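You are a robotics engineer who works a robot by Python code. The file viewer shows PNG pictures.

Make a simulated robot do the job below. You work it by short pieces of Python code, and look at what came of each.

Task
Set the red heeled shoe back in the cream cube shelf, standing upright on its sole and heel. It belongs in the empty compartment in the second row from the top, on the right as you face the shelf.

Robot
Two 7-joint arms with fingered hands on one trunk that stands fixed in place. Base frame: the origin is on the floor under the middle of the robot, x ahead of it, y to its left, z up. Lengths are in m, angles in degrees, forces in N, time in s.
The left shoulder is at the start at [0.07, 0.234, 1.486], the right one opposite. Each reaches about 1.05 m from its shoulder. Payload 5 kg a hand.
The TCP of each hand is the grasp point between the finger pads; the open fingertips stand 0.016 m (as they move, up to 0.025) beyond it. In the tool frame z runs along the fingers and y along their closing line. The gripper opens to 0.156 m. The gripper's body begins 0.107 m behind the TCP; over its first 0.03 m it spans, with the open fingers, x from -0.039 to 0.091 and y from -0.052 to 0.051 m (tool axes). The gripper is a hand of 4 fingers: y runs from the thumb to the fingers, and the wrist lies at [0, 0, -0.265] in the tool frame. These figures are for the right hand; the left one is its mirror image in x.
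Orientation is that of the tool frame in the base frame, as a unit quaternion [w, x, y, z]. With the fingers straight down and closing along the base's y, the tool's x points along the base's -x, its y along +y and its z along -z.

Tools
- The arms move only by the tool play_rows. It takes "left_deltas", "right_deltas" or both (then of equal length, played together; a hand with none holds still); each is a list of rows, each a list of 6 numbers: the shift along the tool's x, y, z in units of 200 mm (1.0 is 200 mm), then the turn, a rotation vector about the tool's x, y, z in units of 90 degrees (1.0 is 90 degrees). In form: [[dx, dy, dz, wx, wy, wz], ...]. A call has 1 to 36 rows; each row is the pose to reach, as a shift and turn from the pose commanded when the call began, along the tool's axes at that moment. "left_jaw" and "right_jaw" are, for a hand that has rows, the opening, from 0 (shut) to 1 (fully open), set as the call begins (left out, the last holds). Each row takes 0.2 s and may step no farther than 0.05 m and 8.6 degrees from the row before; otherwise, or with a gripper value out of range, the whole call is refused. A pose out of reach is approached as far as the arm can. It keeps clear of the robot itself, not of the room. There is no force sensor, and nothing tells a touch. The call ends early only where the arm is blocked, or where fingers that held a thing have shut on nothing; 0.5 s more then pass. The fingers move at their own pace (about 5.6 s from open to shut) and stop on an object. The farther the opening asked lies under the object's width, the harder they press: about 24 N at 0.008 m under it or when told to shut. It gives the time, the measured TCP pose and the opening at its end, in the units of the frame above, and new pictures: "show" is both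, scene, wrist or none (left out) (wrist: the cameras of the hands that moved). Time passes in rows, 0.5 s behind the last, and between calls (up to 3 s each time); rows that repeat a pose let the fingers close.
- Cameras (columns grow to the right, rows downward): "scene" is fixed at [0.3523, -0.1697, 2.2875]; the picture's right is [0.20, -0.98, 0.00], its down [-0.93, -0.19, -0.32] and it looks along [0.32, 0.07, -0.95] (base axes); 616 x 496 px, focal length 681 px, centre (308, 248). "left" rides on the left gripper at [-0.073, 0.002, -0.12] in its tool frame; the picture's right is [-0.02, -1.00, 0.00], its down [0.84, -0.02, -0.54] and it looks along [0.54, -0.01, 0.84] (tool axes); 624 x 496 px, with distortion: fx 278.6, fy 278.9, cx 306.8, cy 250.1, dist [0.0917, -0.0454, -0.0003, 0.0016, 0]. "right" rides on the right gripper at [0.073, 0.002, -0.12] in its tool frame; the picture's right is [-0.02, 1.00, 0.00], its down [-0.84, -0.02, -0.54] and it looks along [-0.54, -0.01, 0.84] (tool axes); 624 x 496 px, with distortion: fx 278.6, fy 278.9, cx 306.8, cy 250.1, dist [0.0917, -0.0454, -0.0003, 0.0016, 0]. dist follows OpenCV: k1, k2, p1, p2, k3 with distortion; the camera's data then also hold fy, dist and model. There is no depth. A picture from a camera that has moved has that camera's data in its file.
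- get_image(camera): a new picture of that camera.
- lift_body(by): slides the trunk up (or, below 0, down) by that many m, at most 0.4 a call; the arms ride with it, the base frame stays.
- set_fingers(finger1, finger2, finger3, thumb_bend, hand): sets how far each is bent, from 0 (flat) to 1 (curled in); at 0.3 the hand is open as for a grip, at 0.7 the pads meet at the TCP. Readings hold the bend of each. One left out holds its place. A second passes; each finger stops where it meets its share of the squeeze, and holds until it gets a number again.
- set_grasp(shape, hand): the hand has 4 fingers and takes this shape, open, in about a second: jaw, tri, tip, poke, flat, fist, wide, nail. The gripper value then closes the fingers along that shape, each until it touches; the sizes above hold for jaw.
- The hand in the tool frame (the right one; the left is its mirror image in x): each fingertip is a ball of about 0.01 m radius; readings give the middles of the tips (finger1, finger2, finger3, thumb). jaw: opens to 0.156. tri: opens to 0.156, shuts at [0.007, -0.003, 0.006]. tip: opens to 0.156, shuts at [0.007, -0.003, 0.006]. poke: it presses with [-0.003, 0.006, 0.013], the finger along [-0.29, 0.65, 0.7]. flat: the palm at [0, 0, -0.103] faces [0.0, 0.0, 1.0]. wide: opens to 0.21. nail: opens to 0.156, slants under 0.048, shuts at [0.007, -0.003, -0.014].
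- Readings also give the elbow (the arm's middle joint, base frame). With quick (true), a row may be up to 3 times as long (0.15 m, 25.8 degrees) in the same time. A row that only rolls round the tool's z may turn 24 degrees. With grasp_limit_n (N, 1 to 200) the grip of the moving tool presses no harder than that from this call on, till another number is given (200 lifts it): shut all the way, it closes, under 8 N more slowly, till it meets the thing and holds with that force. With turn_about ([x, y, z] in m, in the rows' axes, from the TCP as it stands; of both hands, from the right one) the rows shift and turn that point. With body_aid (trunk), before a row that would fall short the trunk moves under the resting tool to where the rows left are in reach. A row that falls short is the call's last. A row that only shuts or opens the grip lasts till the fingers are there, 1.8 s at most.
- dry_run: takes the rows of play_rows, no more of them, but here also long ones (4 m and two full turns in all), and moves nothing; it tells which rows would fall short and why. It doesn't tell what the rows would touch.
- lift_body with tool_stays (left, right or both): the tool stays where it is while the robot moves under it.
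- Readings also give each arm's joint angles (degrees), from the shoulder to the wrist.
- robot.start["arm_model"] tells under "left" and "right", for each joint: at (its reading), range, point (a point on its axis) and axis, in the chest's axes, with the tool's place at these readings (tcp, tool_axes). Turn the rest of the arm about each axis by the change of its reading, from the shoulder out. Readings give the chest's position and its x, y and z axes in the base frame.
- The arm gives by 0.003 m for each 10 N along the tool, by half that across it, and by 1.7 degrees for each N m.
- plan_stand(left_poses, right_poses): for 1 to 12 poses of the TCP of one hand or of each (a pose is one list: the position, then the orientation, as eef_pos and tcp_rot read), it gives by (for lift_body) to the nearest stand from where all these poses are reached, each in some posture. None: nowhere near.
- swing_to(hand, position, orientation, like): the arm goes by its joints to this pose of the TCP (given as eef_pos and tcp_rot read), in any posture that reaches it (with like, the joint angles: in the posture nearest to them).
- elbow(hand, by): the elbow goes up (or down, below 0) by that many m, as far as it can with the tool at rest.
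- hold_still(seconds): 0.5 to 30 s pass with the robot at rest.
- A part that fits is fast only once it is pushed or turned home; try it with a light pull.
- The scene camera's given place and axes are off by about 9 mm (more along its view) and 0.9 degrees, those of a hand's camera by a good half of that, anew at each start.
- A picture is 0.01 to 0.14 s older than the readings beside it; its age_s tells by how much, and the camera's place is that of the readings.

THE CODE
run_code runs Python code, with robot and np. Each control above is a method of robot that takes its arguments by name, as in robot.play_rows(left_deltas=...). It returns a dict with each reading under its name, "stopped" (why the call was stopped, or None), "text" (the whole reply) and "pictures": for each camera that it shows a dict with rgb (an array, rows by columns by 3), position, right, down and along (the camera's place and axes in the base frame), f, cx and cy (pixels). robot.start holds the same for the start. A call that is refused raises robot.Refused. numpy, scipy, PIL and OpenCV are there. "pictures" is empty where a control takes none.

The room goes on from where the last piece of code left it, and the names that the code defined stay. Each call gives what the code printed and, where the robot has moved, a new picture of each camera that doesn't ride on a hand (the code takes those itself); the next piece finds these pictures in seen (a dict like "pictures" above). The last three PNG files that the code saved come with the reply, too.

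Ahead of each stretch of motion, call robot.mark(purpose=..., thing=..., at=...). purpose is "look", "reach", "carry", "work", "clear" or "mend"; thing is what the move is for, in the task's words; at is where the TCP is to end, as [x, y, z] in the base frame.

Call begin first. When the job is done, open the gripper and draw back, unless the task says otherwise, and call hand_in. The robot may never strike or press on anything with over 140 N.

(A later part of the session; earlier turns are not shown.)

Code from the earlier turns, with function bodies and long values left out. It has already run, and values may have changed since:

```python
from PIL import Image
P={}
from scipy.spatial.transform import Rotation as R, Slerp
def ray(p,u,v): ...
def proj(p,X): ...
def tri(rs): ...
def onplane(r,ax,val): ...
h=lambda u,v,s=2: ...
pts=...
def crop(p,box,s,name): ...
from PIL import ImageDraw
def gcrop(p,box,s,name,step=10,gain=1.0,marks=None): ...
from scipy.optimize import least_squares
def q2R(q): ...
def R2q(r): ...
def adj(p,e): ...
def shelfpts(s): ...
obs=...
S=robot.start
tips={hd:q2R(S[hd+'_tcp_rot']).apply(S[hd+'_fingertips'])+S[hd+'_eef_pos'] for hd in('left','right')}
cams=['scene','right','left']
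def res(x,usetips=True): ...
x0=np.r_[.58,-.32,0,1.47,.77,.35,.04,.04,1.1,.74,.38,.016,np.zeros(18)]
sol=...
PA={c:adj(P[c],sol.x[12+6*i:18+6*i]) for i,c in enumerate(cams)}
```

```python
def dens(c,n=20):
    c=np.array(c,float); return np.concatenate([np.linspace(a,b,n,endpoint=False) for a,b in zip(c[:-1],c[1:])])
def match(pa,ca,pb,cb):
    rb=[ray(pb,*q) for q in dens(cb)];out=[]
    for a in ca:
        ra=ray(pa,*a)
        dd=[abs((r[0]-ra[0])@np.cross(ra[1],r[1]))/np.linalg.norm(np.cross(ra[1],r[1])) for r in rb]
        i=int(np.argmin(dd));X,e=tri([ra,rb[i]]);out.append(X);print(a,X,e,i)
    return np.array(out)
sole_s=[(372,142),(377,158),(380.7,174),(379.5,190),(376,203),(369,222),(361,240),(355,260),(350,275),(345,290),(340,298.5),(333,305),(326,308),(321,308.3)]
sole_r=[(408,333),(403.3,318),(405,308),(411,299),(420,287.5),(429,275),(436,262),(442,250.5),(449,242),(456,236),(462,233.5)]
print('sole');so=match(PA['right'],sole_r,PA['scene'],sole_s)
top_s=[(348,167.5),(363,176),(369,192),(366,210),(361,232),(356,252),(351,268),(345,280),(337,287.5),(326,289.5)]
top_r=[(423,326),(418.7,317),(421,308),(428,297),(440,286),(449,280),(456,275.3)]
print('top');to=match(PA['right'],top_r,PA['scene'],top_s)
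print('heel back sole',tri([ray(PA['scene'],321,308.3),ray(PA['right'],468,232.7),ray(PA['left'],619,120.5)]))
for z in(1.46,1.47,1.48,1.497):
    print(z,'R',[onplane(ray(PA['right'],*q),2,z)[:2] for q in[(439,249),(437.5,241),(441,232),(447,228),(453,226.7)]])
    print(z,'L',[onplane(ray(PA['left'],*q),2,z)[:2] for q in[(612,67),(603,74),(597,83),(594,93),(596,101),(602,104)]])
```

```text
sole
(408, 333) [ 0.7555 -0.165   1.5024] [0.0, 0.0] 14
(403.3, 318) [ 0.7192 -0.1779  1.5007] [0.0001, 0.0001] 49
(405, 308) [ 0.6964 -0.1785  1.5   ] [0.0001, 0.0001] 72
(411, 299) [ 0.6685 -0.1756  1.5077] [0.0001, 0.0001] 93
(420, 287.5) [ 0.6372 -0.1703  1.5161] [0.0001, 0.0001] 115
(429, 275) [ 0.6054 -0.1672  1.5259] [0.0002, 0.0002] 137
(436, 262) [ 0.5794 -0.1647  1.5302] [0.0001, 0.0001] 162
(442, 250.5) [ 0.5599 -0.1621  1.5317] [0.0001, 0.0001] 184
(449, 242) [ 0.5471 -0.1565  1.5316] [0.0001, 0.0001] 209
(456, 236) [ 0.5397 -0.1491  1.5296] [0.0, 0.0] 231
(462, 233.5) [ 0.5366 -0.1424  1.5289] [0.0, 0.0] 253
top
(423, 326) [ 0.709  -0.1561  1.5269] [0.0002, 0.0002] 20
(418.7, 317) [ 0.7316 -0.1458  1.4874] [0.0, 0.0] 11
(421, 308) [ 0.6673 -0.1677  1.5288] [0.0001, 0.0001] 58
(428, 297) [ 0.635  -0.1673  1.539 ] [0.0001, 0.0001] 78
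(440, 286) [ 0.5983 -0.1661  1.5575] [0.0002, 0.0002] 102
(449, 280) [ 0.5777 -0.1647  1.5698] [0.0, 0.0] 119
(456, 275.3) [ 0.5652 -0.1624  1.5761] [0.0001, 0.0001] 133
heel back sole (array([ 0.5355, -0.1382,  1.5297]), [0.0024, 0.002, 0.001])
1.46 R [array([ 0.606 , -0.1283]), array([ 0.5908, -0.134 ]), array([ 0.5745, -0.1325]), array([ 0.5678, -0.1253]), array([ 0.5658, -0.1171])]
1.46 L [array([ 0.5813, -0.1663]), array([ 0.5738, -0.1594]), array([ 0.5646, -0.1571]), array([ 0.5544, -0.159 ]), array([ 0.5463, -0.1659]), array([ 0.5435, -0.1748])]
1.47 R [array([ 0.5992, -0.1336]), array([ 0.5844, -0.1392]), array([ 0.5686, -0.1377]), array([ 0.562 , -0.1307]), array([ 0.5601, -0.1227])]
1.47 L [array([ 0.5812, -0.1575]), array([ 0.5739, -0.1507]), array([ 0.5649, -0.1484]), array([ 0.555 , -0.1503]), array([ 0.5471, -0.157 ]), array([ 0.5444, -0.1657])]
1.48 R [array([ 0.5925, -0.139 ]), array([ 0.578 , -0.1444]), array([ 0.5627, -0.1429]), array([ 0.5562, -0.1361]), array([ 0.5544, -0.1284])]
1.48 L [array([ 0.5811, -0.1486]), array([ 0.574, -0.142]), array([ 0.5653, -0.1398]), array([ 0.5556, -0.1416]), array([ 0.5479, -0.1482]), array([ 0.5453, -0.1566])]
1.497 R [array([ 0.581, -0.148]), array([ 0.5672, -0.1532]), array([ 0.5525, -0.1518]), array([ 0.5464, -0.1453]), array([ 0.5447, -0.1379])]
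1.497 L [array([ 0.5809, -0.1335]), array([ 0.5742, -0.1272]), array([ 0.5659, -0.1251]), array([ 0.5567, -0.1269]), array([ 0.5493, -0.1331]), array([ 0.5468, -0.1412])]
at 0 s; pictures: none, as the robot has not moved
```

```python
def ori(phi,psi=0):
    p=np.radians(phi)
    z=np.array([np.cos(p),0,-np.sin(p)]);y=np.array([0,1.,0]);x=np.cross(y,z)
    return R.from_euler('z',psi,degrees=True)*R.from_matrix(np.stack([x,y,z],1))
cmd=[np.array(S['right_eef_pos']),q2R(S['right_tcp_rot'])]
def rows(poses,base=None):
    p0,r0=base or cmd
    return [[float(v) for v in np.r_[r0.inv().apply(np.array(p)-p0)/.2,(r0.inv()*r).as_rotvec(degrees=True)/90]] for p,r in poses]
G=np.array([.567,-.139,1.542]);zt=ori(40).apply([0,0,1])
route=[(G-.08*zt,ori(40)),(G,ori(40)),(G+[0,0,.035],ori(40)),([.47,-.2,1.58],ori(40,25)),([.39,-.26,1.56],ori(40,50)),([.39,-.26,1.4],ori(40,50)),([.39,-.26,1.2],ori(40,50)),([.385,-.25,1.0],ori(40,48)),([.385,-.24,.90],ori(40,45)),([.48,-.16,.88],ori(40,20)),([.57,-.11,.875],ori(40,4)),([.645,-.10,.87],ori(40)),([.645,-.10,.84],ori(40))]
r=robot.dry_run(right_deltas=rows(route));print(r['text'])
AM=S['arm_model']['right']
def fk(q,full=False):
    T=np.eye(4);ps=[]
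    for i in range(7):
        a=np.array(AM['axis'][i]);a=a/np.linalg.norm(a);p=np.array(AM['point'][i])
        ps.append(T[:3,:3]@p+T[:3,3])
        M=np.eye(4);M[:3,:3]=R.from_rotvec(a*np.radians(q[i]-AM['at'][i])).as_matrix();M[:3,3]=p-M[:3,:3]@p
        T=T@M
    c=np.array([0,0,1.4862])
    pos=T[:3,:3]@AM['tcp']+T[:3,3]+c;rot=R.from_matrix(T[:3,:3]@np.array(AM['tool_axes']).T)
    return (pos,rot,np.array(ps)+c) if full else (pos,rot)
lo,hi=np.array(AM['range']).T
def ik(p,r,q0):
    f=lambda q:(lambda a:np.r_[(a[0]-p)*1000,(a[1]*r.inv()).as_rotvec(degrees=True)*3,(q-q0)*.02])(fk(q))
    s=least_squares(f,np.clip(q0,lo+.01,hi-.01),bounds=(lo,hi));return s.x,np.linalg.norm(s.fun[:6])
def sim(route,q,base):
    pp,rp=base
    for p,r in route:
        sl=Slerp([0,1],R.concatenate([rp,r]))
        for t in np.linspace(0,1,6)[1:]: q,e=ik(np.array(pp)*(1-t)+np.array(p)*t,sl(t),q)
        J=fk(q,True)[2];print(np.round(p,3),np.round(q),round(e,2),'elb',np.round(J[3],2),'wr',np.round(J[5],2));pp,rp=p,r
sim(route,np.array(AM['at']),cmd)
```

```text
right hand would fall short: row 10, 11, 12, 13 (row 10: the arm would meet the robot's body; short by 0.01 m and 2.0 degrees; another posture of the arm reaches the last pose; with body_aid the robot looks for a place from which the rows are in reach)
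right fingertips at the last pose, as now bent (base frame): [[0.636, -0.015, 0.818], [0.665, -0.015, 0.852], [0.664, -0.189, 0.852], [0.636, -0.189, 0.818]]
[ 0.506 -0.139  1.593] [ 23. 147.  21. 126. -54.  50. 137.] 0.0 elb [-0.02 -0.42  1.77] wr [ 0.3  -0.14  1.76]
[ 0.567 -0.139  1.542] [  9. 147.  24. 123. -65.  45. 145.] 0.0 elb [ 0.05 -0.41  1.79] wr [ 0.36 -0.14  1.71]
[ 0.567 -0.139  1.577] [ 10. 146.  25. 120. -62.  49. 141.] 0.0 elb [ 0.05 -0.42  1.79] wr [ 0.36 -0.14  1.75]
[ 0.47 -0.2   1.58] [ 45. 105.  -2. 130. -65.  66. 107.] 0.02 elb [ 0.03 -0.57  1.57] wr [ 0.29 -0.29  1.75]
[ 0.39 -0.26  1.56] [ 85. 121. -51. 131. -37.  71.  57.] 0.0 elb [-0.09 -0.55  1.52] wr [ 0.26 -0.42  1.73]
[ 0.39 -0.26  1.4 ] [ 86. 134. -80. 143. -46.  56.  39.] 0.0 elb [-0.15 -0.51  1.51] wr [ 0.26 -0.42  1.57]
[ 0.39 -0.26  1.2 ] [  93.  132. -121.  139.  -67.   40.   23.] 0.0 elb [-0.14 -0.51  1.46] wr [ 0.26 -0.42  1.37]
[ 0.385 -0.25   1.   ] [  85.  107. -147.  136.   50.   -1. -102.] 2.38 elb [-0.02 -0.58  1.47] wr [ 0.25 -0.4   1.17]
[ 0.385 -0.24   0.9  ] [  56.   84. -122.  125.  115.   16. -154.] 0.01 elb [ 0.11 -0.58  1.44] wr [ 0.24 -0.38  1.07]
[ 0.48 -0.16  0.88] [  58.   59. -117.  117.  156.   46. -166.] 0.0 elb [ 0.24 -0.52  1.36] wr [ 0.29 -0.23  1.05]
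[ 0.57  -0.11   0.875] [  42.   45.  -93.  104.  164.   57. -172.] 9.56 elb [ 0.25 -0.46  1.28] wr [ 0.36 -0.13  1.03]
[ 0.645 -0.1    0.87 ] [  41.   37.  -87.   92.  164.   54. -172.] 18.2 elb [ 0.27 -0.42  1.26] wr [ 0.42 -0.1   1.02]
[ 0.645 -0.1    0.84 ] [  40.   35.  -87.   87.  164.   52. -172.] 13.18 elb [ 0.27 -0.41  1.25] wr [ 0.43 -0.1   0.99]
at 0 s; pictures: scene
```

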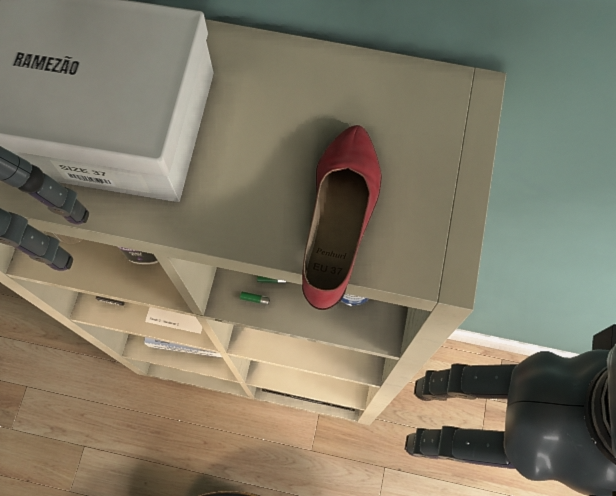

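```python
def mk(yy,psi,phi=40,xx=.39):
    zt=ori(phi).apply([0,0,1])
    return [(G-.08*zt,ori(phi)),(G,ori(phi)),(G+[0,0,.035],ori(phi)),([.47,(yy-.139)/2,1.58],ori(phi,psi/2)),([xx,yy,1.56],ori(phi,psi)),([xx,yy,1.4],ori(phi,psi)),([xx,yy,1.2],ori(phi,psi)),([xx,yy,1.0],ori(phi,psi)),([.385,-.24,.90],ori(phi,45)),([.48,-.16,.88],ori(phi,20)),([.57,-.11,.875],ori(phi,4)),([.645,-.10,.87],ori(phi)),([.645,-.10,.84],ori(phi))]
for yy in(-.1,-.2,-.3,-.4):
    for psi,xx in((30,.36),(50,.39),(75,.44)):
        r=robot.dry_run(right_deltas=rows(mk(yy,psi,xx=xx)));print(yy,psi,r['text'].split('\n')[0])
print(r.keys())
# chest / column outline from the left camera
for uv in[(335,284),(410,286),(318,405),(450,405)]:
    print(uv,[onplane(ray(PA['left'],*uv),0,x) for x in(.1,.15,.2)])
for uv in[(315,198),(354,198),(320,278),(378,278)]:
    print(uv,[onplane(ray(PA['left'],*uv),0,x) for x in(-.05,0,.05)])
```

```text
-0.1 30 right hand would fall short: row 6, 7, 8, 9, 10, 11, 12, 13 (row 6: joint 4 at its end (1 is at the shoulder); short by 0.148 m and 0.0 degrees; another posture of the arm reaches the last pose; with body_aid the robot looks for a place from which the rows are in reach)
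-0.1 50 right hand would fall short: row 6, 7, 8, 9, 10, 11, 12, 13 (row 6: joint 4 at its end (1 is at the shoulder); short by 0.081 m and 0.0 degrees; another posture of the arm reaches the last pose; with body_aid the robot looks for a place from which the rows are in reach)
-0.1 75 every row is in reach
-0.2 30 right hand would fall short: row 6, 7, 8, 9, 10, 11, 12, 13 (row 6: joint 4, 6 at its end (1 is at the shoulder); short by 0.131 m and 0.0 degrees; another posture of the arm reaches the last pose; with body_aid the robot looks for a place from which the rows are in reach)
-0.2 50 right hand would fall short: row 6, 7, 8, 9, 11, 12, 13 (row 6: joint 4 at its end (1 is at the shoulder); short by 0.029 m and 0.0 degrees; another posture of the arm reaches the last pose; with body_aid the robot looks for a place from which the rows are in reach)
-0.2 75 right hand would fall short: row 11, 12, 13 (row 11: the arm would meet the robot's body; short by 0.069 m and 11.0 degrees; another posture of the arm reaches the last pose; with body_aid the robot looks for a place from which the rows are in reach)
-0.3 30 right hand would fall short: row 6, 7, 8, 9, 10, 11, 12, 13 (row 6: joint 4, 6 at its end (1 is at the shoulder); short by 0.064 m and 0.0 degrees; another posture of the arm reaches the last pose; with body_aid the robot looks for a place from which the rows are in reach)
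-0.3 50 right hand would fall short: row 11, 12, 13 (row 11: joint 5, 7 at its end (1 is at the shoulder); short by 0.047 m and 8.0 degrees; another posture of the arm reaches the last pose; with body_aid the robot looks for a place from which the rows are in reach)
-0.3 75 right hand would fall short: row 11, 12, 13 (row 11: joint 5, 7 at its end (1 is at the shoulder); short by 0.036 m and 6.0 degrees; another posture of the arm reaches the last pose; with body_aid the robot looks for a place from which the rows are in reach)
-0.4 30 right hand would fall short: row 10, 11, 12, 13 (row 10: the arm would meet the robot's body; short by 0.01 m and 2.0 degrees; another posture of the arm reaches the last pose; with body_aid the robot looks for a place from which the rows are in reach)
-0.4 50 right hand would fall short: row 11, 12, 13 (row 11: joint 5, 7 at its end (1 is at the shoulder); short by 0.047 m and 8.0 degrees; another posture of the arm reaches the last pose; with body_aid the robot looks for a place from which the rows are in reach)
-0.4 75 right hand would fall short: row 11, 12, 13 (row 11: joint 5, 7 at its end (1 is at the shoulder); short by 0.036 m and 6.0 degrees; another posture of the arm reaches the last pose; with body_aid the robot looks for a place from which the rows are in reach)
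dict_keys(['stopped', 'text', 'right hand would fall short', 'right fingertips at the last pose, as now bent (base frame)', 'pictures'])
(335, 284) [array([0.1   , 0.0846, 1.2681]), array([0.15  , 0.0937, 1.328 ]), array([0.2   , 0.1028, 1.388 ])]
(410, 286) [array([ 0.1   , -0.1122,  1.2683]), array([ 0.15  , -0.0825,  1.3283]), array([ 0.2   , -0.0528,  1.3882])]
(318, 405) [array([0.1   , 0.1406, 1.5814]), array([0.15  , 0.1439, 1.6086]), array([0.2   , 0.1471, 1.6357])]
(450, 405) [array([ 0.1   , -0.0817,  1.5745]), array([ 0.15  , -0.0552,  1.6023]), array([ 0.2   , -0.0287,  1.6302])]
(315, 198) [array([-0.05  ,  0.1091,  0.3226]), array([0.    , 0.1141, 0.4435]), array([0.05  , 0.119 , 0.5645])]
(354, 198) [array([-0.05  , -0.1177,  0.3101]), array([ 0.    , -0.0947,  0.4321]), array([ 0.05  , -0.0716,  0.554 ])]
(320, 278) [array([-0.05  ,  0.1084,  1.057 ]), array([0.    , 0.1134, 1.1194]), array([0.05  , 0.1185, 1.1819])]
(378, 278) [array([-0.05  , -0.1003,  1.049 ]), array([ 0.    , -0.0786,  1.1121]), array([ 0.05  , -0.057 ,  1.1751])]
at 0 s; pictures: scene
```

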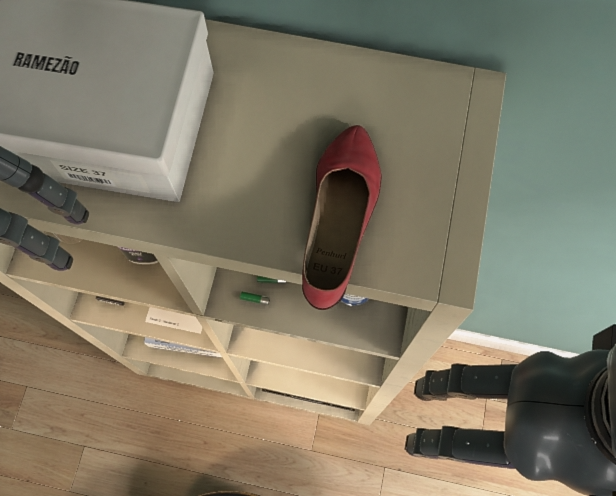

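```python
def allsol(p,r,n=60):
    rng=np.random.default_rng(0);out=[]
    for i in range(n):
        q,e=ik(np.array(p),r,rng.uniform(lo,hi))
        if e<1: out.append(np.r_[q,fk(q,True)[2][3]*100])
    out=np.array(out);return np.round(out[np.lexsort((out[:,9],np.sign(out[:,5])))])
print(allsol([.645,-.10,.84],ori(40)))
for yy in(0,-.05,-.1,-.15):
    for psi,xx in((60,.42),(68,.44),(75,.46),(85,.47)):
        r=robot.dry_run(right_deltas=rows(mk(yy,psi,xx=xx)));print(yy,psi,r['text'].split('\n')[0][:130])
sim(mk(-.1,75,xx=.44),np.array(AM['at']),cmd)
```

```text
[[  -7.    3.  -26.   79.  -42.  -31.  -35.    6.  -24.  113.]
 [  -9.   -3.  -20.   79.  -42.  -29.  -43.    5.  -20.  114.]
 [ -10.  -10.  -14.   79.  -42.  -26.  -52.    4.  -16.  114.]
 [ -10.  -23.   -2.   79.  -39.  -21.  -72.    4.   -9.  116.]
 [ -10.  -23.   -2.   79.  -39.  -21.  -72.    4.   -9.  116.]
 [  18.   31.  -71.   80.  -29.  -46.    4.   18.  -39.  119.]
 [  28.   34.  -85.   81.  -25.  -49.   13.   22.  -40.  121.]
 [  30.   34.  -88.   81.  -24.  -49.   15.   23.  -40.  122.]
 [  40.   35. -101.   82.  -20.  -51.   23.   26.  -41.  125.]
 [  41.   35. -102.   82.  -20.  -51.   23.   26.  -41.  125.]
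 [  43.   35. -104.   82.  -20.  -51.   25.   27.  -41.  125.]
 [  72.   21. -147.   85.   -5.  -55.   55.   38.  -34.  136.]
 [  72.   21. -147.   85.   -5.  -55.   55.   38.  -34.  136.]
 [  -7.    3.  -12.   88.  164.   32.  112.    6.  -24.  113.]
 [  -7.    4.  -12.   88.  164.   32.  113.    6.  -25.  113.]
 [  -7.    4.  -12.   88.  164.   32.  114.    6.  -25.  113.]
 [  -7.    4.  -13.   88.  164.   32.  114.    6.  -25.  113.]
 [  -0.   17.  -27.   88.  162.   38.  134.   10.  -32.  115.]
 [  12.   28.  -46.   88.  164.   44.  153.   16.  -38.  118.]
 [  12.   28.  -46.   88.  164.   44.  153.   16.  -38.  118.]
 [  12.   28.  -46.   88.  164.   44.  153.   16.  -38.  118.]
 [  12.   28.  -46.   88.  164.   44.  153.   16.  -38.  118.]
 [  12.   28.  -47.   88.  164.   44.  153.   16.  -38.  118.]]
0 60 right hand would fall short: row 8, 9, 10, 11, 12, 13 (row 8: joint 1, 5 at its end (1 is at the shoulder); short by 0.107 m and 0
0 68 right hand would fall short: row 8, 9, 10, 11, 12, 13 (row 8: joint 1, 2 at its end (1 is at the shoulder); short by 0.05 m and 0.
0 75 right hand would fall short: row 8, 9, 10, 11, 12, 13 (row 8: joint 1 at its end (1 is at the shoulder); short by 0.135 m and 0.0 
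0 85 right hand would fall short: row 8, 9, 10, 11, 12, 13 (row 8: joint 1, 2 at its end (1 is at the shoulder); short by 0.042 m and 0
-0.05 60 right hand would fall short: row 7 (row 7: joint 4 at its end (1 is at the shoulder); short by 0.14 m and 0.0 degrees; another pos
-0.05 68 right hand would fall short: row 8, 9, 10, 11, 12, 13 (row 8: joint 1 at its end (1 is at the shoulder); short by 0.108 m and 0.0 
-0.05 75 right hand would fall short: row 8, 9, 10, 11, 12, 13 (row 8: joint 1 at its end (1 is at the shoulder); short by 0.095 m and 0.0 
-0.05 85 right hand would fall short: row 8, 9, 10, 11, 12, 13 (row 8: joint 1, 2 at its end (1 is at the shoulder); short by 0.017 m and 0
-0.1 60 right hand would fall short: row 11, 12, 13 (row 11: the arm would meet the robot's body; short by 0.032 m and 5.0 degrees; anothe
-0.1 68 right hand would fall short: row 11, 12, 13 (row 11: the arm would meet the robot's body; short by 0.033 m and 5.0 degrees; anothe
-0.1 75 right hand would fall short: row 9, 10, 11, 12, 13 (row 9: joint 1, 2 at its end (1 is at the shoulder); short by 0.153 m and 25.0
-0.1 85 right hand would fall short: row 9, 10, 11, 12, 13 (row 9: joint 1, 2 at its end (1 is at the shoulder); short by 0.163 m and 35.0
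-0.15 60 right hand would fall short: row 11, 12, 13 (row 11: the arm would meet the robot's body; short by 0.066 m and 11.0 degrees; anoth
-0.15 68 right hand would fall short: row 11, 12, 13 (row 11: the arm would meet the robot's body; short by 0.043 m and 7.0 degrees; anothe
-0.15 75 right hand would fall short: row 11, 12, 13 (row 11: the arm would meet the robot's body; short by 0.033 m and 5.0 degrees; anothe
-0.15 85 right hand would fall short: row 9, 10, 11, 12, 13 (row 9: joint 1 at its end (1 is at the shoulder); short by 0.113 m and 29.0 de
[ 0.506 -0.139  1.593] [ 23. 147.  21. 126. -54.  50. 137.] 0.0 elb [-0.02 -0.42  1.77] wr [ 0.3  -0.14  1.76]
[ 0.567 -0.139  1.542] [  9. 147.  24. 123. -65.  45. 145.] 0.0 elb [ 0.05 -0.41  1.79] wr [ 0.36 -0.14  1.71]
[ 0.567 -0.139  1.577] [ 10. 146.  25. 120. -62.  49. 141.] 0.0 elb [ 0.05 -0.42  1.79] wr [ 0.36 -0.14  1.75]
[ 0.47 -0.12  1.58] [ 17. 109.  23. 129. -57.  57. 100.] 0.0 elb [ 0.06 -0.56  1.62] wr [ 0.31 -0.24  1.75]
[ 0.44 -0.1   1.56] [  1. 103.  26. 123. -34.  63.  51.] 0.0 elb [ 0.1  -0.57  1.58] wr [ 0.39 -0.3   1.73]
[ 0.44 -0.1   1.4 ] [ -7.  84.  17. 132. -59.  60.  51.] 0.0 elb [ 0.1  -0.58  1.45] wr [ 0.39 -0.3   1.57]
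[ 0.44 -0.1   1.2 ] [-21.  72.   2. 129. -77.  50.  36.] 0.0 elb [ 0.06 -0.57  1.37] wr [ 0.39 -0.3   1.37]
[ 0.44 -0.1   1.  ] [-17.  55. -20. 110. -87.  45.  15.] 0.0 elb [ 0.04 -0.51  1.27] wr [ 0.39 -0.3   1.17]
[ 0.385 -0.24   0.9  ] [-50.  41.   1. 106. -75.  26.  -2.] 0.0 elb [-0.11 -0.47  1.29] wr [ 0.24 -0.38  1.07]
[ 0.48 -0.16  0.88] [ -36.    9.    1.  107. -137.   26.   47.] 0.01 elb [-0.11 -0.29  1.19] wr [ 0.29 -0.23  1.05]
[ 0.57  -0.11   0.875] [ -25.  -23.    9.  100. -164.   25.   48.] 2.09 elb [-0.04 -0.1   1.18] wr [ 0.37 -0.13  1.04]
[ 0.645 -0.1    0.87 ] [ -13.  -23.   13.   88. -164.   22.   49.] 14.41 elb [ 0.03 -0.1   1.16] wr [ 0.43 -0.12  1.03]
[ 0.645 -0.1    0.84 ] [ -11.  -23.   14.   82. -164.   19.   48.] 10.17 elb [ 0.04 -0.1   1.16] wr [ 0.44 -0.11  1.  ]
at 0 s; pictures: scene
```

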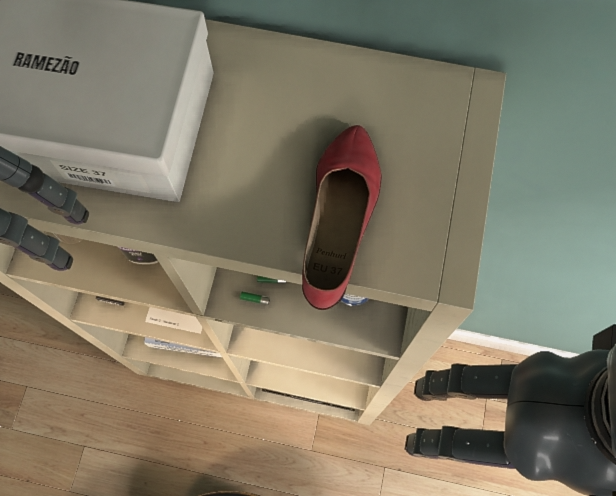

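```python
cmdL=[np.array(S['left_eef_pos']),q2R(S['left_tcp_rot'])]
def mk2(dz,yy,psi,xx,phi=40):
    zt=ori(phi).apply([0,0,1]);zl=.885+dz
    return [(G-.08*zt,ori(phi)),(G,ori(phi)),(G+[0,0,.035],ori(phi)),([.47,(yy-.139)/2,1.58],ori(phi,psi/2)),([xx,yy,1.58],ori(phi,psi)),([xx,yy,(1.58+zl)/2],ori(phi,psi)),([xx,yy,zl],ori(phi,psi)),([.48,(yy-.1)/2,zl],ori(phi,psi/2)),([.57,-.10,zl-.005],ori(phi,0)),([.645,-.10,zl-.01],ori(phi)),([.645,-.10,.84+dz],ori(phi)),([.5,-.10,.92+dz],ori(phi))]
for dz in(0,.4,.55,.7):
    for hd,b,opts in(('right',cmd,((-.139,0,.34),(-.2,25,.35),(-.26,45,.39),(-.3,55,.41))),('left',cmdL,((-.139,0,.34),(-.05,-25,.35),(0,-45,.39),(-.1,-45,.39)))):
        for o in opts:
            r=robot.dry_run(**{hd+'_deltas':rows(mk2(dz,*o),b)});print(dz,hd,o,r['text'].split('\n')[0][:140])
print(robot.dry_run(left_deltas=rows([(cmdL[0]+[-.1,.04,0],cmdL[1])],cmdL))['text'])
print(robot.dry_run(left_deltas=rows([(cmdL[0]+[-.1,.0,0],cmdL[1])],cmdL))['text'])
```

```text
0 right (-0.139, 0, 0.34) right hand would fall short: row 6, 7, 8, 9, 10, 11, 12 (row 6: joint 4 at its end (1 is at the shoulder); short by 0.318 m and 0.0 degrees;
0 right (-0.2, 25, 0.35) right hand would fall short: row 6, 7, 8, 9, 10, 11, 12 (row 6: joint 4, 6 at its end (1 is at the shoulder); short by 0.311 m and 0.0 degre
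0 right (-0.26, 45, 0.39) right hand would fall short: row 6, 9, 10, 11, 12 (row 6: joint 4 at its end (1 is at the shoulder); short by 0.137 m and 0.0 degrees; anoth
0 right (-0.3, 55, 0.41) right hand would fall short: row 9, 10, 11, 12 (row 9: joint 5, 7 at its end (1 is at the shoulder); short by 0.057 m and 12.0 degrees; anot
0 left (-0.139, 0, 0.34) left hand would fall short: row 6, 7, 8, 9, 10, 11, 12 (row 6: the arm would meet the robot's body; short by 0.234 m and 0.0 degrees; anothe
0 left (-0.05, -25, 0.35) left hand would fall short: row 5, 6, 7, 8, 9, 10, 11, 12 (row 5: the arm would meet the robot's body; short by 0.058 m and 6.0 degrees; ano
0 left (0, -45, 0.39) left hand would fall short: row 6, 7, 8, 9 (row 6: joint 4 at its end (1 is at the shoulder); short by 0.242 m and 0.0 degrees; another post
0 left (-0.1, -45, 0.39) left hand would fall short: row 6, 7, 8 (row 6: joint 4 at its end (1 is at the shoulder); short by 0.075 m and 0.0 degrees; another posture
0.4 right (-0.139, 0, 0.34) right hand would fall short: row 6, 7, 8, 9, 10, 11, 12 (row 6: joint 4 at its end (1 is at the shoulder); short by 0.119 m and 0.0 degrees;
0.4 right (-0.2, 25, 0.35) right hand would fall short: row 6, 7, 8, 9, 10, 11, 12 (row 6: joint 4, 6 at its end (1 is at the shoulder); short by 0.112 m and 0.0 degre
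0.4 right (-0.26, 45, 0.39) right hand would fall short: row 7, 8, 9, 10, 11, 12 (row 7: joint 4 at its end (1 is at the shoulder); short by 0.087 m and 0.0 degrees; an
0.4 right (-0.3, 55, 0.41) right hand would fall short: row 8, 9, 12 (row 8: joint 4 at its end (1 is at the shoulder); short by 0.031 m and 7.0 degrees; another postu
0.4 left (-0.139, 0, 0.34) left hand would fall short: row 6, 7, 8, 9 (row 6: the arm would meet the robot's body; short by 0.034 m and 0.0 degrees; another posture of
0.4 left (-0.05, -25, 0.35) left hand would fall short: row 5, 6, 7, 8, 9 (row 5: the arm would meet the robot's body; short by 0.058 m and 6.0 degrees; another posture
0.4 left (0, -45, 0.39) left hand would fall short: row 6, 7, 8 (row 6: joint 4 at its end (1 is at the shoulder); short by 0.042 m and 0.0 degrees; another posture
0.4 left (-0.1, -45, 0.39) left hand would fall short: row 7 (row 7: joint 4 at its end (1 is at the shoulder); short by 0.025 m and 0.0 degrees; another posture of th
0.55 right (-0.139, 0, 0.34) right hand would fall short: row 6, 7, 8 (row 6: joint 4 at its end (1 is at the shoulder); short by 0.042 m and 0.0 degrees; another postur
0.55 right (-0.2, 25, 0.35) right hand would fall short: row 6, 7, 8, 9 (row 6: joint 4, 6 at its end (1 is at the shoulder); short by 0.037 m and 0.0 degrees; another 
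0.55 right (-0.26, 45, 0.39) right hand would fall short: row 8 (row 8: joint 4 at its end (1 is at the shoulder); short by 0.06 m and 12.0 degrees; another posture of t
0.55 right (-0.3, 55, 0.41) every row is in reach
0.55 left (-0.139, 0, 0.34) left hand would fall short: row 7 (row 7: the arm would meet the robot's body; short by 0.032 m and 0.0 degrees; another posture of the arm 
0.55 left (-0.05, -25, 0.35) left hand would fall short: row 5, 6, 7 (row 5: the arm would meet the robot's body; short by 0.058 m and 6.0 degrees; another posture of th
0.55 left (0, -45, 0.39) left hand would fall short: row 7 (row 7: joint 4 at its end (1 is at the shoulder); short by 0.04 m and 0.0 degrees; another posture of the
0.55 left (-0.1, -45, 0.39) every row is in reach
0.7 right (-0.139, 0, 0.34) every row is in reach
0.7 right (-0.2, 25, 0.35) every row is in reach
0.7 right (-0.26, 45, 0.39) every row is in reach
0.7 right (-0.3, 55, 0.41) every row is in reach
0.7 left (-0.139, 0, 0.34) every row is in reach
0.7 left (-0.05, -25, 0.35) left hand would fall short: row 5, 6, 7, 8 (row 5: the arm would meet the robot's body; short by 0.058 m and 6.0 degrees; another posture of
0.7 left (0, -45, 0.39) every row is in reach
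0.7 left (-0.1, -45, 0.39) every row is in reach
left hand would fall short: row 1 (row 1: joint 1, 6 at its end (1 is at the shoulder); short by 0.048 m and 0.0 degrees; another posture of the arm reaches the last pose; with body_aid the robot looks for a place from which the rows are in reach)
left fingertips at the last pose, as now bent (base frame): [[0.428, 0.299, 1.713], [0.384, 0.299, 1.713], [0.384, 0.123, 1.713], [0.428, 0.123, 1.713]]
left hand would fall short: row 1 (row 1: joint 1, 6 at its end (1 is at the shoulder); short by 0.025 m and 0.0 degrees; another posture of the arm reaches the last pose; with body_aid the robot looks for a place from which the rows are in reach)
left fingertips at the last pose, as now bent (base frame): [[0.428, 0.259, 1.713], [0.384, 0.259, 1.713], [0.384, 0.083, 1.713], [0.428, 0.083, 1.713]]
at 0 s; pictures: scene
```

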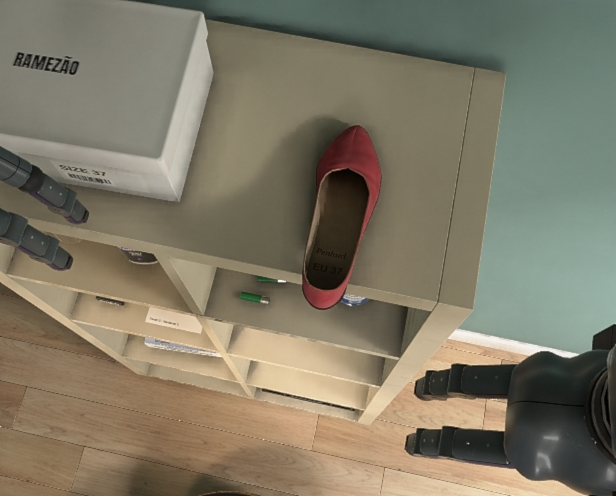

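```python
from math import comb
def bez(cp,t):
    cp=np.array(cp,float);n=len(cp)-1
    return sum(comb(n,i)*t**i*(1-t)**(n-i)*cp[i] for i in range(n+1))
def path(cps,r0,r1,n,rot_from=0,rot_to=1):
    ts=np.linspace(0,1,400);pp=np.array([bez(cps,t) for t in ts]);s=np.r_[0,np.cumsum(np.linalg.norm(np.diff(pp,axis=0),axis=1))];s/=s[-1]
    sl=Slerp([0,1],R.concatenate([r0,r1]));out=[]
    for k in range(1,n+1):
        u=.5-.5*np.cos(np.pi*k/n)
        out.append((bez(cps,np.interp(u,s,ts)),sl(float(np.clip((u-rot_from)/(rot_to-rot_from),0,1)))))
    return out
def play(poses,**kw):
    global cmd,last
    r=robot.play_rows(right_deltas=rows(poses),**kw);last=r
    if r['stopped'] is None: cmd=[np.array(poses[-1][0],float),poses[-1][1]]
    else: cmd=[np.array(r['right_eef_pos']),q2R(r['right_tcp_rot'])]
    print(r['text']);return r
zt=ori(40).apply([0,0,1]);PG=G-.08*zt
ps=path([cmd[0],[.44,-.2,1.67],PG-.06*zt,PG],cmd[1],ori(40),12)
cloud=np.array([[x,y,z] for x in np.arange(.535,.62,.01) for y in np.arange(-.166,-.11,.009) for z in np.arange(1.5,1.596,.01)])
ft=np.array([[sx*.022,sy*w,.012] for sx in(-1,1) for sy in(-1,1) for w in(.058,.088)])
print([round(float(np.min(np.linalg.norm((r.apply(ft)+p)[:,None]-cloud[None],axis=2)))-.01,3) for p,r in ps])
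d=robot.dry_run(right_deltas=rows(ps));print(d['text'])
if 'every row' in d['text']:
    robot.mark(purpose='reach',thing='red heeled shoe',at=[float(v) for v in G])
    r=play(ps,right_jaw=.62,show='wrist')
    W1=robot.get_image(camera='right')['pictures']['right']
    gcrop(W1,(0,0,624,496),2,'a.png',step=50)
```

```text
[0.158, 0.148, 0.135, 0.12, 0.107, 0.093, 0.076, 0.057, 0.042, 0.031, 0.026, 0.024]
every row is in reach
right fingertips at the last pose, as now bent (base frame): [[0.497, -0.053, 1.571], [0.525, -0.053, 1.605], [0.525, -0.227, 1.606], [0.497, -0.227, 1.572]]
time_s: 3.0
left_eef_pos: [0.5057, 0.1715, 1.7198]
left_tcp_rot: [0.0, 0.0, 1.0, 0.001]
left_grip_width: 0.1558
left_shape: jaw
left_bend: [0.3, 0.3, 0.3, 0.3]
left_fingertips: [[-0.0216, 0.0882, 0.0066], [0.0219, 0.0881, 0.0067], [0.0216, -0.0875, 0.0054], [-0.0216, -0.0878, 0.0051]]
left_joint angles: [160.7, 28.8, -132.4, 67.1, -37.5, 115.2, -63.2]
left_elbow: [0.1953, 0.3831, 1.7813]
right_eef_pos: [0.5056, -0.1392, 1.5923]
right_tcp_rot: [0.423, 0.0, 0.906, -0.002]
right_grip_width: 0.0967
right_shape: jaw
right_bend: [0.45, 0.45, 0.45, 0.46]
right_fingertips: [[0.0217, 0.0587, 0.0066], [-0.022, 0.0579, 0.007], [-0.0224, -0.0585, 0.0066], [0.0223, -0.0573, 0.0074]]
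right_joint angles: [13.4, 135.3, 32.6, 125.0, -66.2, 60.8, 145.4]
right_elbow: [0.0329, -0.4666, 1.7461]
right joints allow a turn about the tool's z of: [30.0, -320.0]
trunk travel left (down, up): [-0.872, 0.068]
chest position: [-0.0001, 0.0001, 1.486]
chest axes: [[1.0, 0.0, -0.0002], [0.0, 1.0, 0.0], [0.0002, 0.0, 1.0]]
at 3 s; pictures: scene, a.png
```

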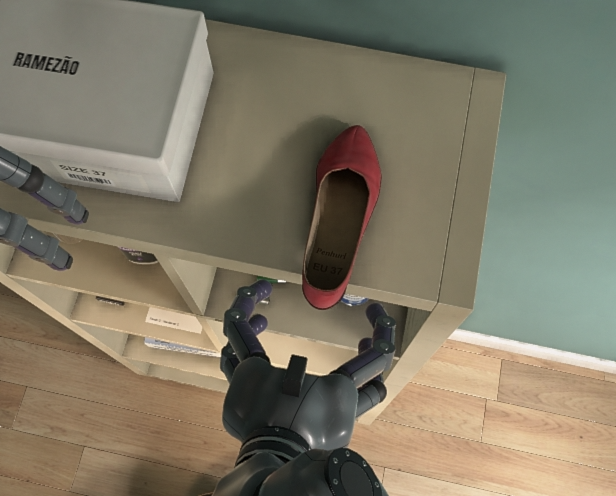

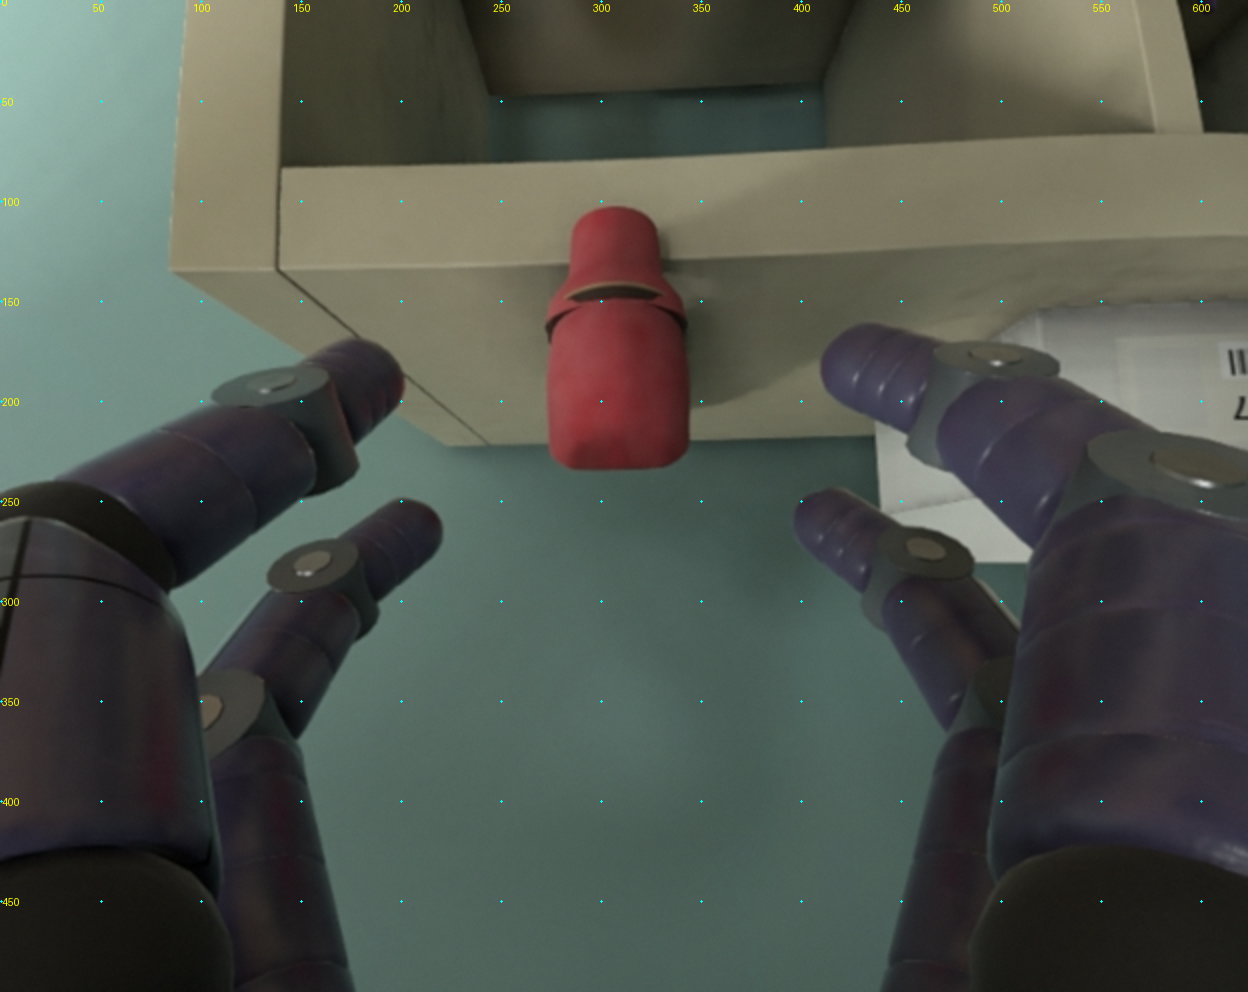

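```python
def camR(p): return np.stack([p['right'],p['down'],p['along']],1)
def adjH(p,e):
    M=camR(p)@camR(P['right']).T
    return adj(p,np.r_[M@e[:3],M@e[3:]])
extra=[(W1,{'tfr':(84.5,134.7),'seamf':(138,134.5),'tir':(140.5,83.5),'tbr':(222,222.3),'seamb':(244,222),'tdr':(576.5,66),'tdl':(600.5,66)})]
def res2(x):
    r=list(res(x));sp=shelfpts(x[:12])
    for p,o in extra:
        pa=adjH(p,x[18:24])
        for k,uv in o.items(): r+=list((proj(pa,sp[k])[0]-uv)/0.7)
    return np.array(r)
sol=least_squares(res2,sol.x,loss='soft_l1');sd=np.sqrt(np.diag(np.linalg.inv(sol.jac.T@sol.jac)))
print(sol.x[:12],sd[:12],sol.cost,sep='\n');print(sol.x[12:].reshape(3,6)*[1,1,1,57.3,57.3,57.3]);print(np.round(res2(sol.x)[-14:],1))
PA={c:adj(P[c],sol.x[12+6*i:18+6*i]) for i,c in enumerate(cams)};W1a=adjH(W1,sol.x[18:24])
print('seat back',tri([ray(PA['scene'],321,308.3),ray(W1a,307,145)]))
print('collar back',tri([ray(PA['scene'],325,289.5),ray(W1a,308,233.5)]))
print('heel bottom back',tri([ray(PA['right'],453,226.7),ray(W1a,307,102.5)]))
for uv,x in[((285,120),.565),((328,118),.565),((283,138),.565),((330,135),.565),((272,160),.575),((343,158),.575),((273,210),.575),((344,210),.575)]:
    print(uv,onplane(ray(W1a,*uv),0,x))
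print('board1 back', onplane(ray(W1a,244,47.5),0,sol.x[0]+sol.x[5]),onplane(ray(W1a,410,41),0,sol.x[0]+sol.x[5]))
so=match(PA['right'],sole_r,PA['scene'],sole_s);to=match(PA['right'],top_r[2:],PA['scene'],top_s)
for uv,z in[((302,285),1.53),((302,270),1.56),((304,250),1.555),((308,230),1.545)]: print('left side',onplane(ray(PA['scene'],*uv),2,z))
tp=q2R(last['right_tcp_rot']).apply(last['right_fingertips'])+last['right_eef_pos']
gcrop(W1,(160,90,460,290),4,'a.png',gain=1.4,marks=proj(W1a,tp))
gcrop(seen['scene'],(210,240,410,400),5,'b.png',gain=1.6,marks=proj(PA['scene'],tp))
```

```text
[ 0.5815 -0.3135 -0.0031  1.4952  0.782   0.3311  0.0421  0.0423  1.1359  0.7976  0.3654  0.0186]
[0.0009 0.0015 0.0028 0.0019 0.0026 0.0016 0.0005 0.0007 0.0032 0.0049 0.0078 0.0008]
21.903412437015273
[[-0.0066  0.0013 -0.0129  0.2837 -0.6074  0.3217]
 [ 0.003   0.0022 -0.002  -0.3536 -0.6437 -0.6418]
 [ 0.0014 -0.0023 -0.0005 -0.0756 -0.0656 -0.016 ]]
[ 0.   0.6  1.  -0.2 -0.6 -0.4  1.4  0.6  0.4  0.4  0.6  0.2 -0.   0. ]
seat back (array([ 0.5365, -0.1395,  1.5293]), [0.0012, 0.0012])
collar back (array([ 0.5435, -0.1408,  1.5833]), [0.0019, 0.0019])
heel bottom back (array([ 0.5459, -0.1379,  1.4961]), [0.0001, 0.0001])
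(285, 120) [ 0.565  -0.1545  1.4959]
(328, 118) [ 0.565  -0.1232  1.4956]
(283, 138) [ 0.565  -0.1562  1.5093]
(330, 135) [ 0.565  -0.122   1.5083]
(272, 160) [ 0.575  -0.1659  1.5209]
(343, 158) [ 0.575  -0.112   1.5212]
(273, 210) [ 0.575  -0.1655  1.5596]
(344, 210) [ 0.575  -0.1124  1.5611]
board1 back [ 0.9126 -0.2709  1.1313] [0.9126 0.0668 1.1346]
(408, 333) [ 0.7539 -0.1669  1.5029] [0.0, 0.0] 15
(403.3, 318) [ 0.7192 -0.179   1.5001] [0.0001, 0.0001] 49
(405, 308) [ 0.6964 -0.1794  1.4995] [0.0001, 0.0001] 72
(411, 299) [ 0.6686 -0.1764  1.5073] [0.0, 0.0] 93
(420, 287.5) [ 0.6374 -0.171   1.5158] [0.0001, 0.0001] 115
(429, 275) [ 0.6056 -0.1678  1.5257] [0.0001, 0.0001] 137
(436, 262) [ 0.5797 -0.1652  1.53  ] [0.0002, 0.0002] 162
(442, 250.5) [ 0.5606 -0.1625  1.5314] [0.0001, 0.0001] 183
(449, 242) [ 0.5477 -0.1569  1.5316] [0.0001, 0.0001] 208
(456, 236) [ 0.5402 -0.1497  1.5298] [0.0001, 0.0001] 230
(462, 233.5) [ 0.537  -0.1432  1.5295] [0.0, 0.0] 251
(421, 308) [ 0.6674 -0.1685  1.5282] [0.0002, 0.0002] 58
(428, 297) [ 0.6352 -0.1679  1.5385] [0.0001, 0.0001] 78
(440, 286) [ 0.5985 -0.1666  1.5571] [0.0002, 0.0002] 102
(449, 280) [ 0.578  -0.1651  1.5694] [0.0001, 0.0001] 119
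(456, 275.3) [ 0.5661 -0.1627  1.5755] [0.0002, 0.0002] 132
left side [ 0.5584 -0.1141  1.53  ]
left side [ 0.5666 -0.1127  1.56  ]
left side [ 0.5916 -0.1095  1.555 ]
left side [ 0.6197 -0.1081  1.545 ]
at 3 s; pictures: a.png, b.png
```

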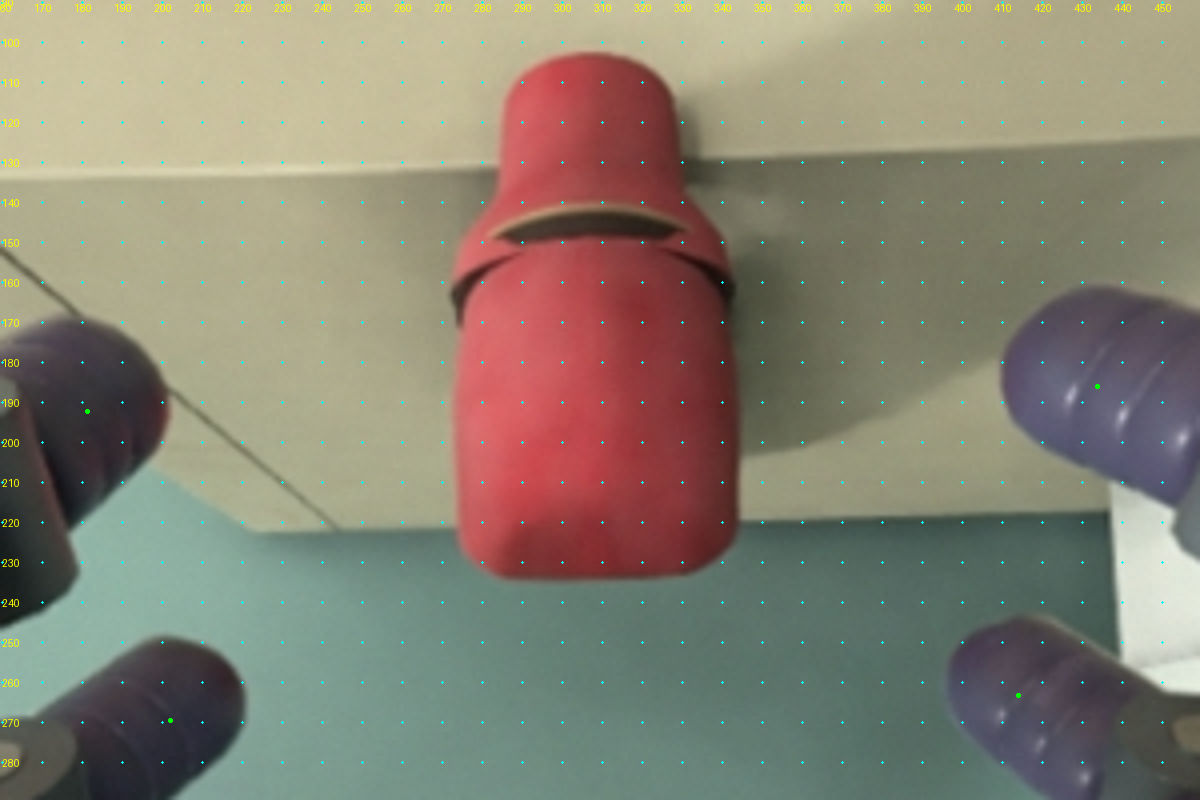

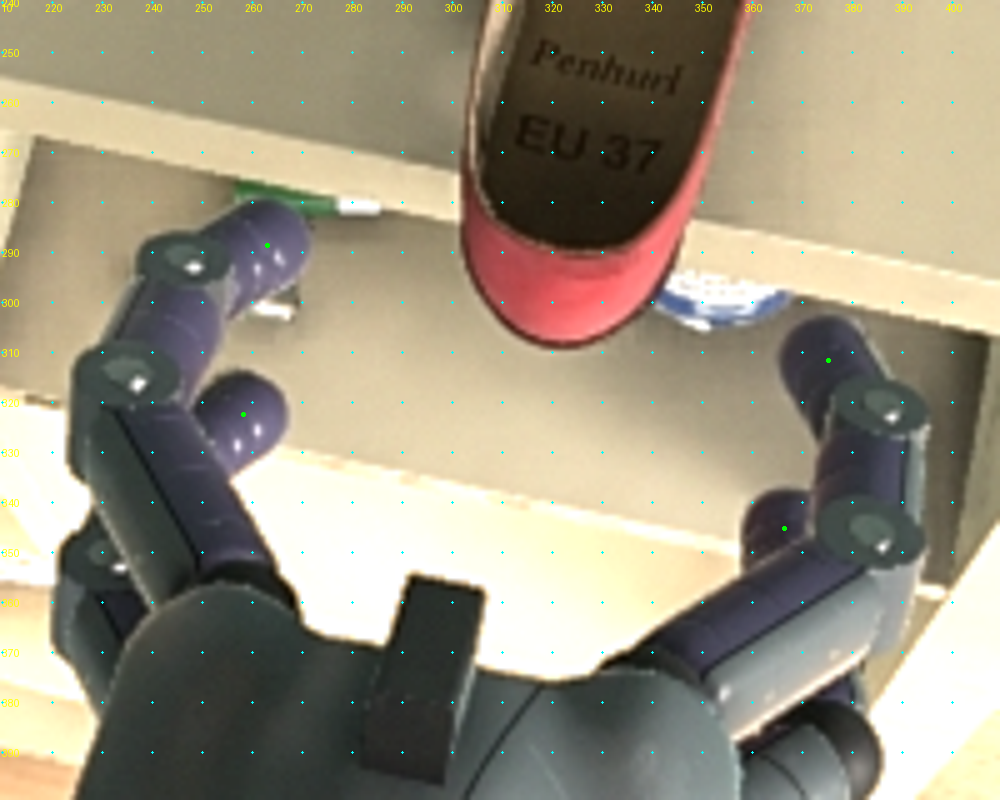

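```python
PH=56;G=np.array([.575,-.1385,1.547]);O=ori(PH)
ok=True
for dz in(.66,.7):
    rt=[(G,O),(G+[0,0,.035],O),([.45,-.13,1.585],O),([.33,-.12,1.585],O),([.33,-.12,.885+dz],O),([.5,-.11,.88+dz],O),([.65,-.10,.87+dz],O),([.65,-.10,.848+dz],O),([.48,-.10,.9+dz],O)]
    t=robot.dry_run(right_deltas=rows(rt))['text'].split('\n')[0];print(dz,t)
ok='every row' in t
if ok:
    r=play(path([cmd[0],G],cmd[1],O,7),right_jaw=.5)
    W2=robot.get_image(camera='right')['pictures']['right'];S2=robot.get_image(camera='scene')['pictures']['scene']
    tp=q2R(last['right_tcp_rot']).apply(last['right_fingertips'])+last['right_eef_pos'];print(tp)
    gcrop(W2,(0,0,624,496),2,'a.png',step=50,gain=1.3)
    gcrop(S2,(220,110,440,380),4,'b.png',gain=1.5)
```

```text
0.66 every row is in reach
0.7 every row is in reach
time_s: 4.9
left_eef_pos: [0.5055, 0.1718, 1.7199]
left_tcp_rot: [0.0, 0.0, 1.0, 0.001]
left_grip_width: 0.1558
left_shape: jaw
left_bend: [0.3, 0.3, 0.3, 0.3]
left_fingertips: [[-0.0216, 0.0882, 0.0066], [0.0219, 0.0881, 0.0067], [0.0216, -0.0875, 0.0054], [-0.0216, -0.0878, 0.0051]]
left_joint angles: [160.7, 28.8, -132.5, 67.0, -37.5, 115.2, -63.2]
left_elbow: [0.1958, 0.381, 1.782]
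right_eef_pos: [0.5742, -0.1395, 1.5456]
right_tcp_rot: [0.29, 0.001, 0.957, 0.0]
right_grip_width: 0.0775
right_shape: jaw
right_bend: [0.5, 0.5, 0.5, 0.5]
right_fingertips: [[0.0216, 0.0481, 0.0065], [-0.0225, 0.0486, 0.006], [-0.0212, -0.0479, 0.0054], [0.0216, -0.0492, 0.0062]]
right_joint angles: [-11.8, 136.7, 42.2, 108.9, -63.5, 69.0, 137.3]
right_elbow: [0.1483, -0.4585, 1.7493]
right joints allow a turn about the tool's z of: [40.0, -310.0]
trunk travel left (down, up): [-0.872, 0.068]
chest position: [-0.0001, 0.0001, 1.4857]
chest axes: [[1.0, -0.0001, -0.0001], [0.0001, 1.0, 0.0], [0.0001, 0.0, 1.0]]
[[ 0.5599 -0.0914  1.5282]
 [ 0.5963 -0.0909  1.5531]
 [ 0.5947 -0.1874  1.5528]
 [ 0.5596 -0.1887  1.5284]]
at 5 s; pictures: scene, a.png, b.png
```

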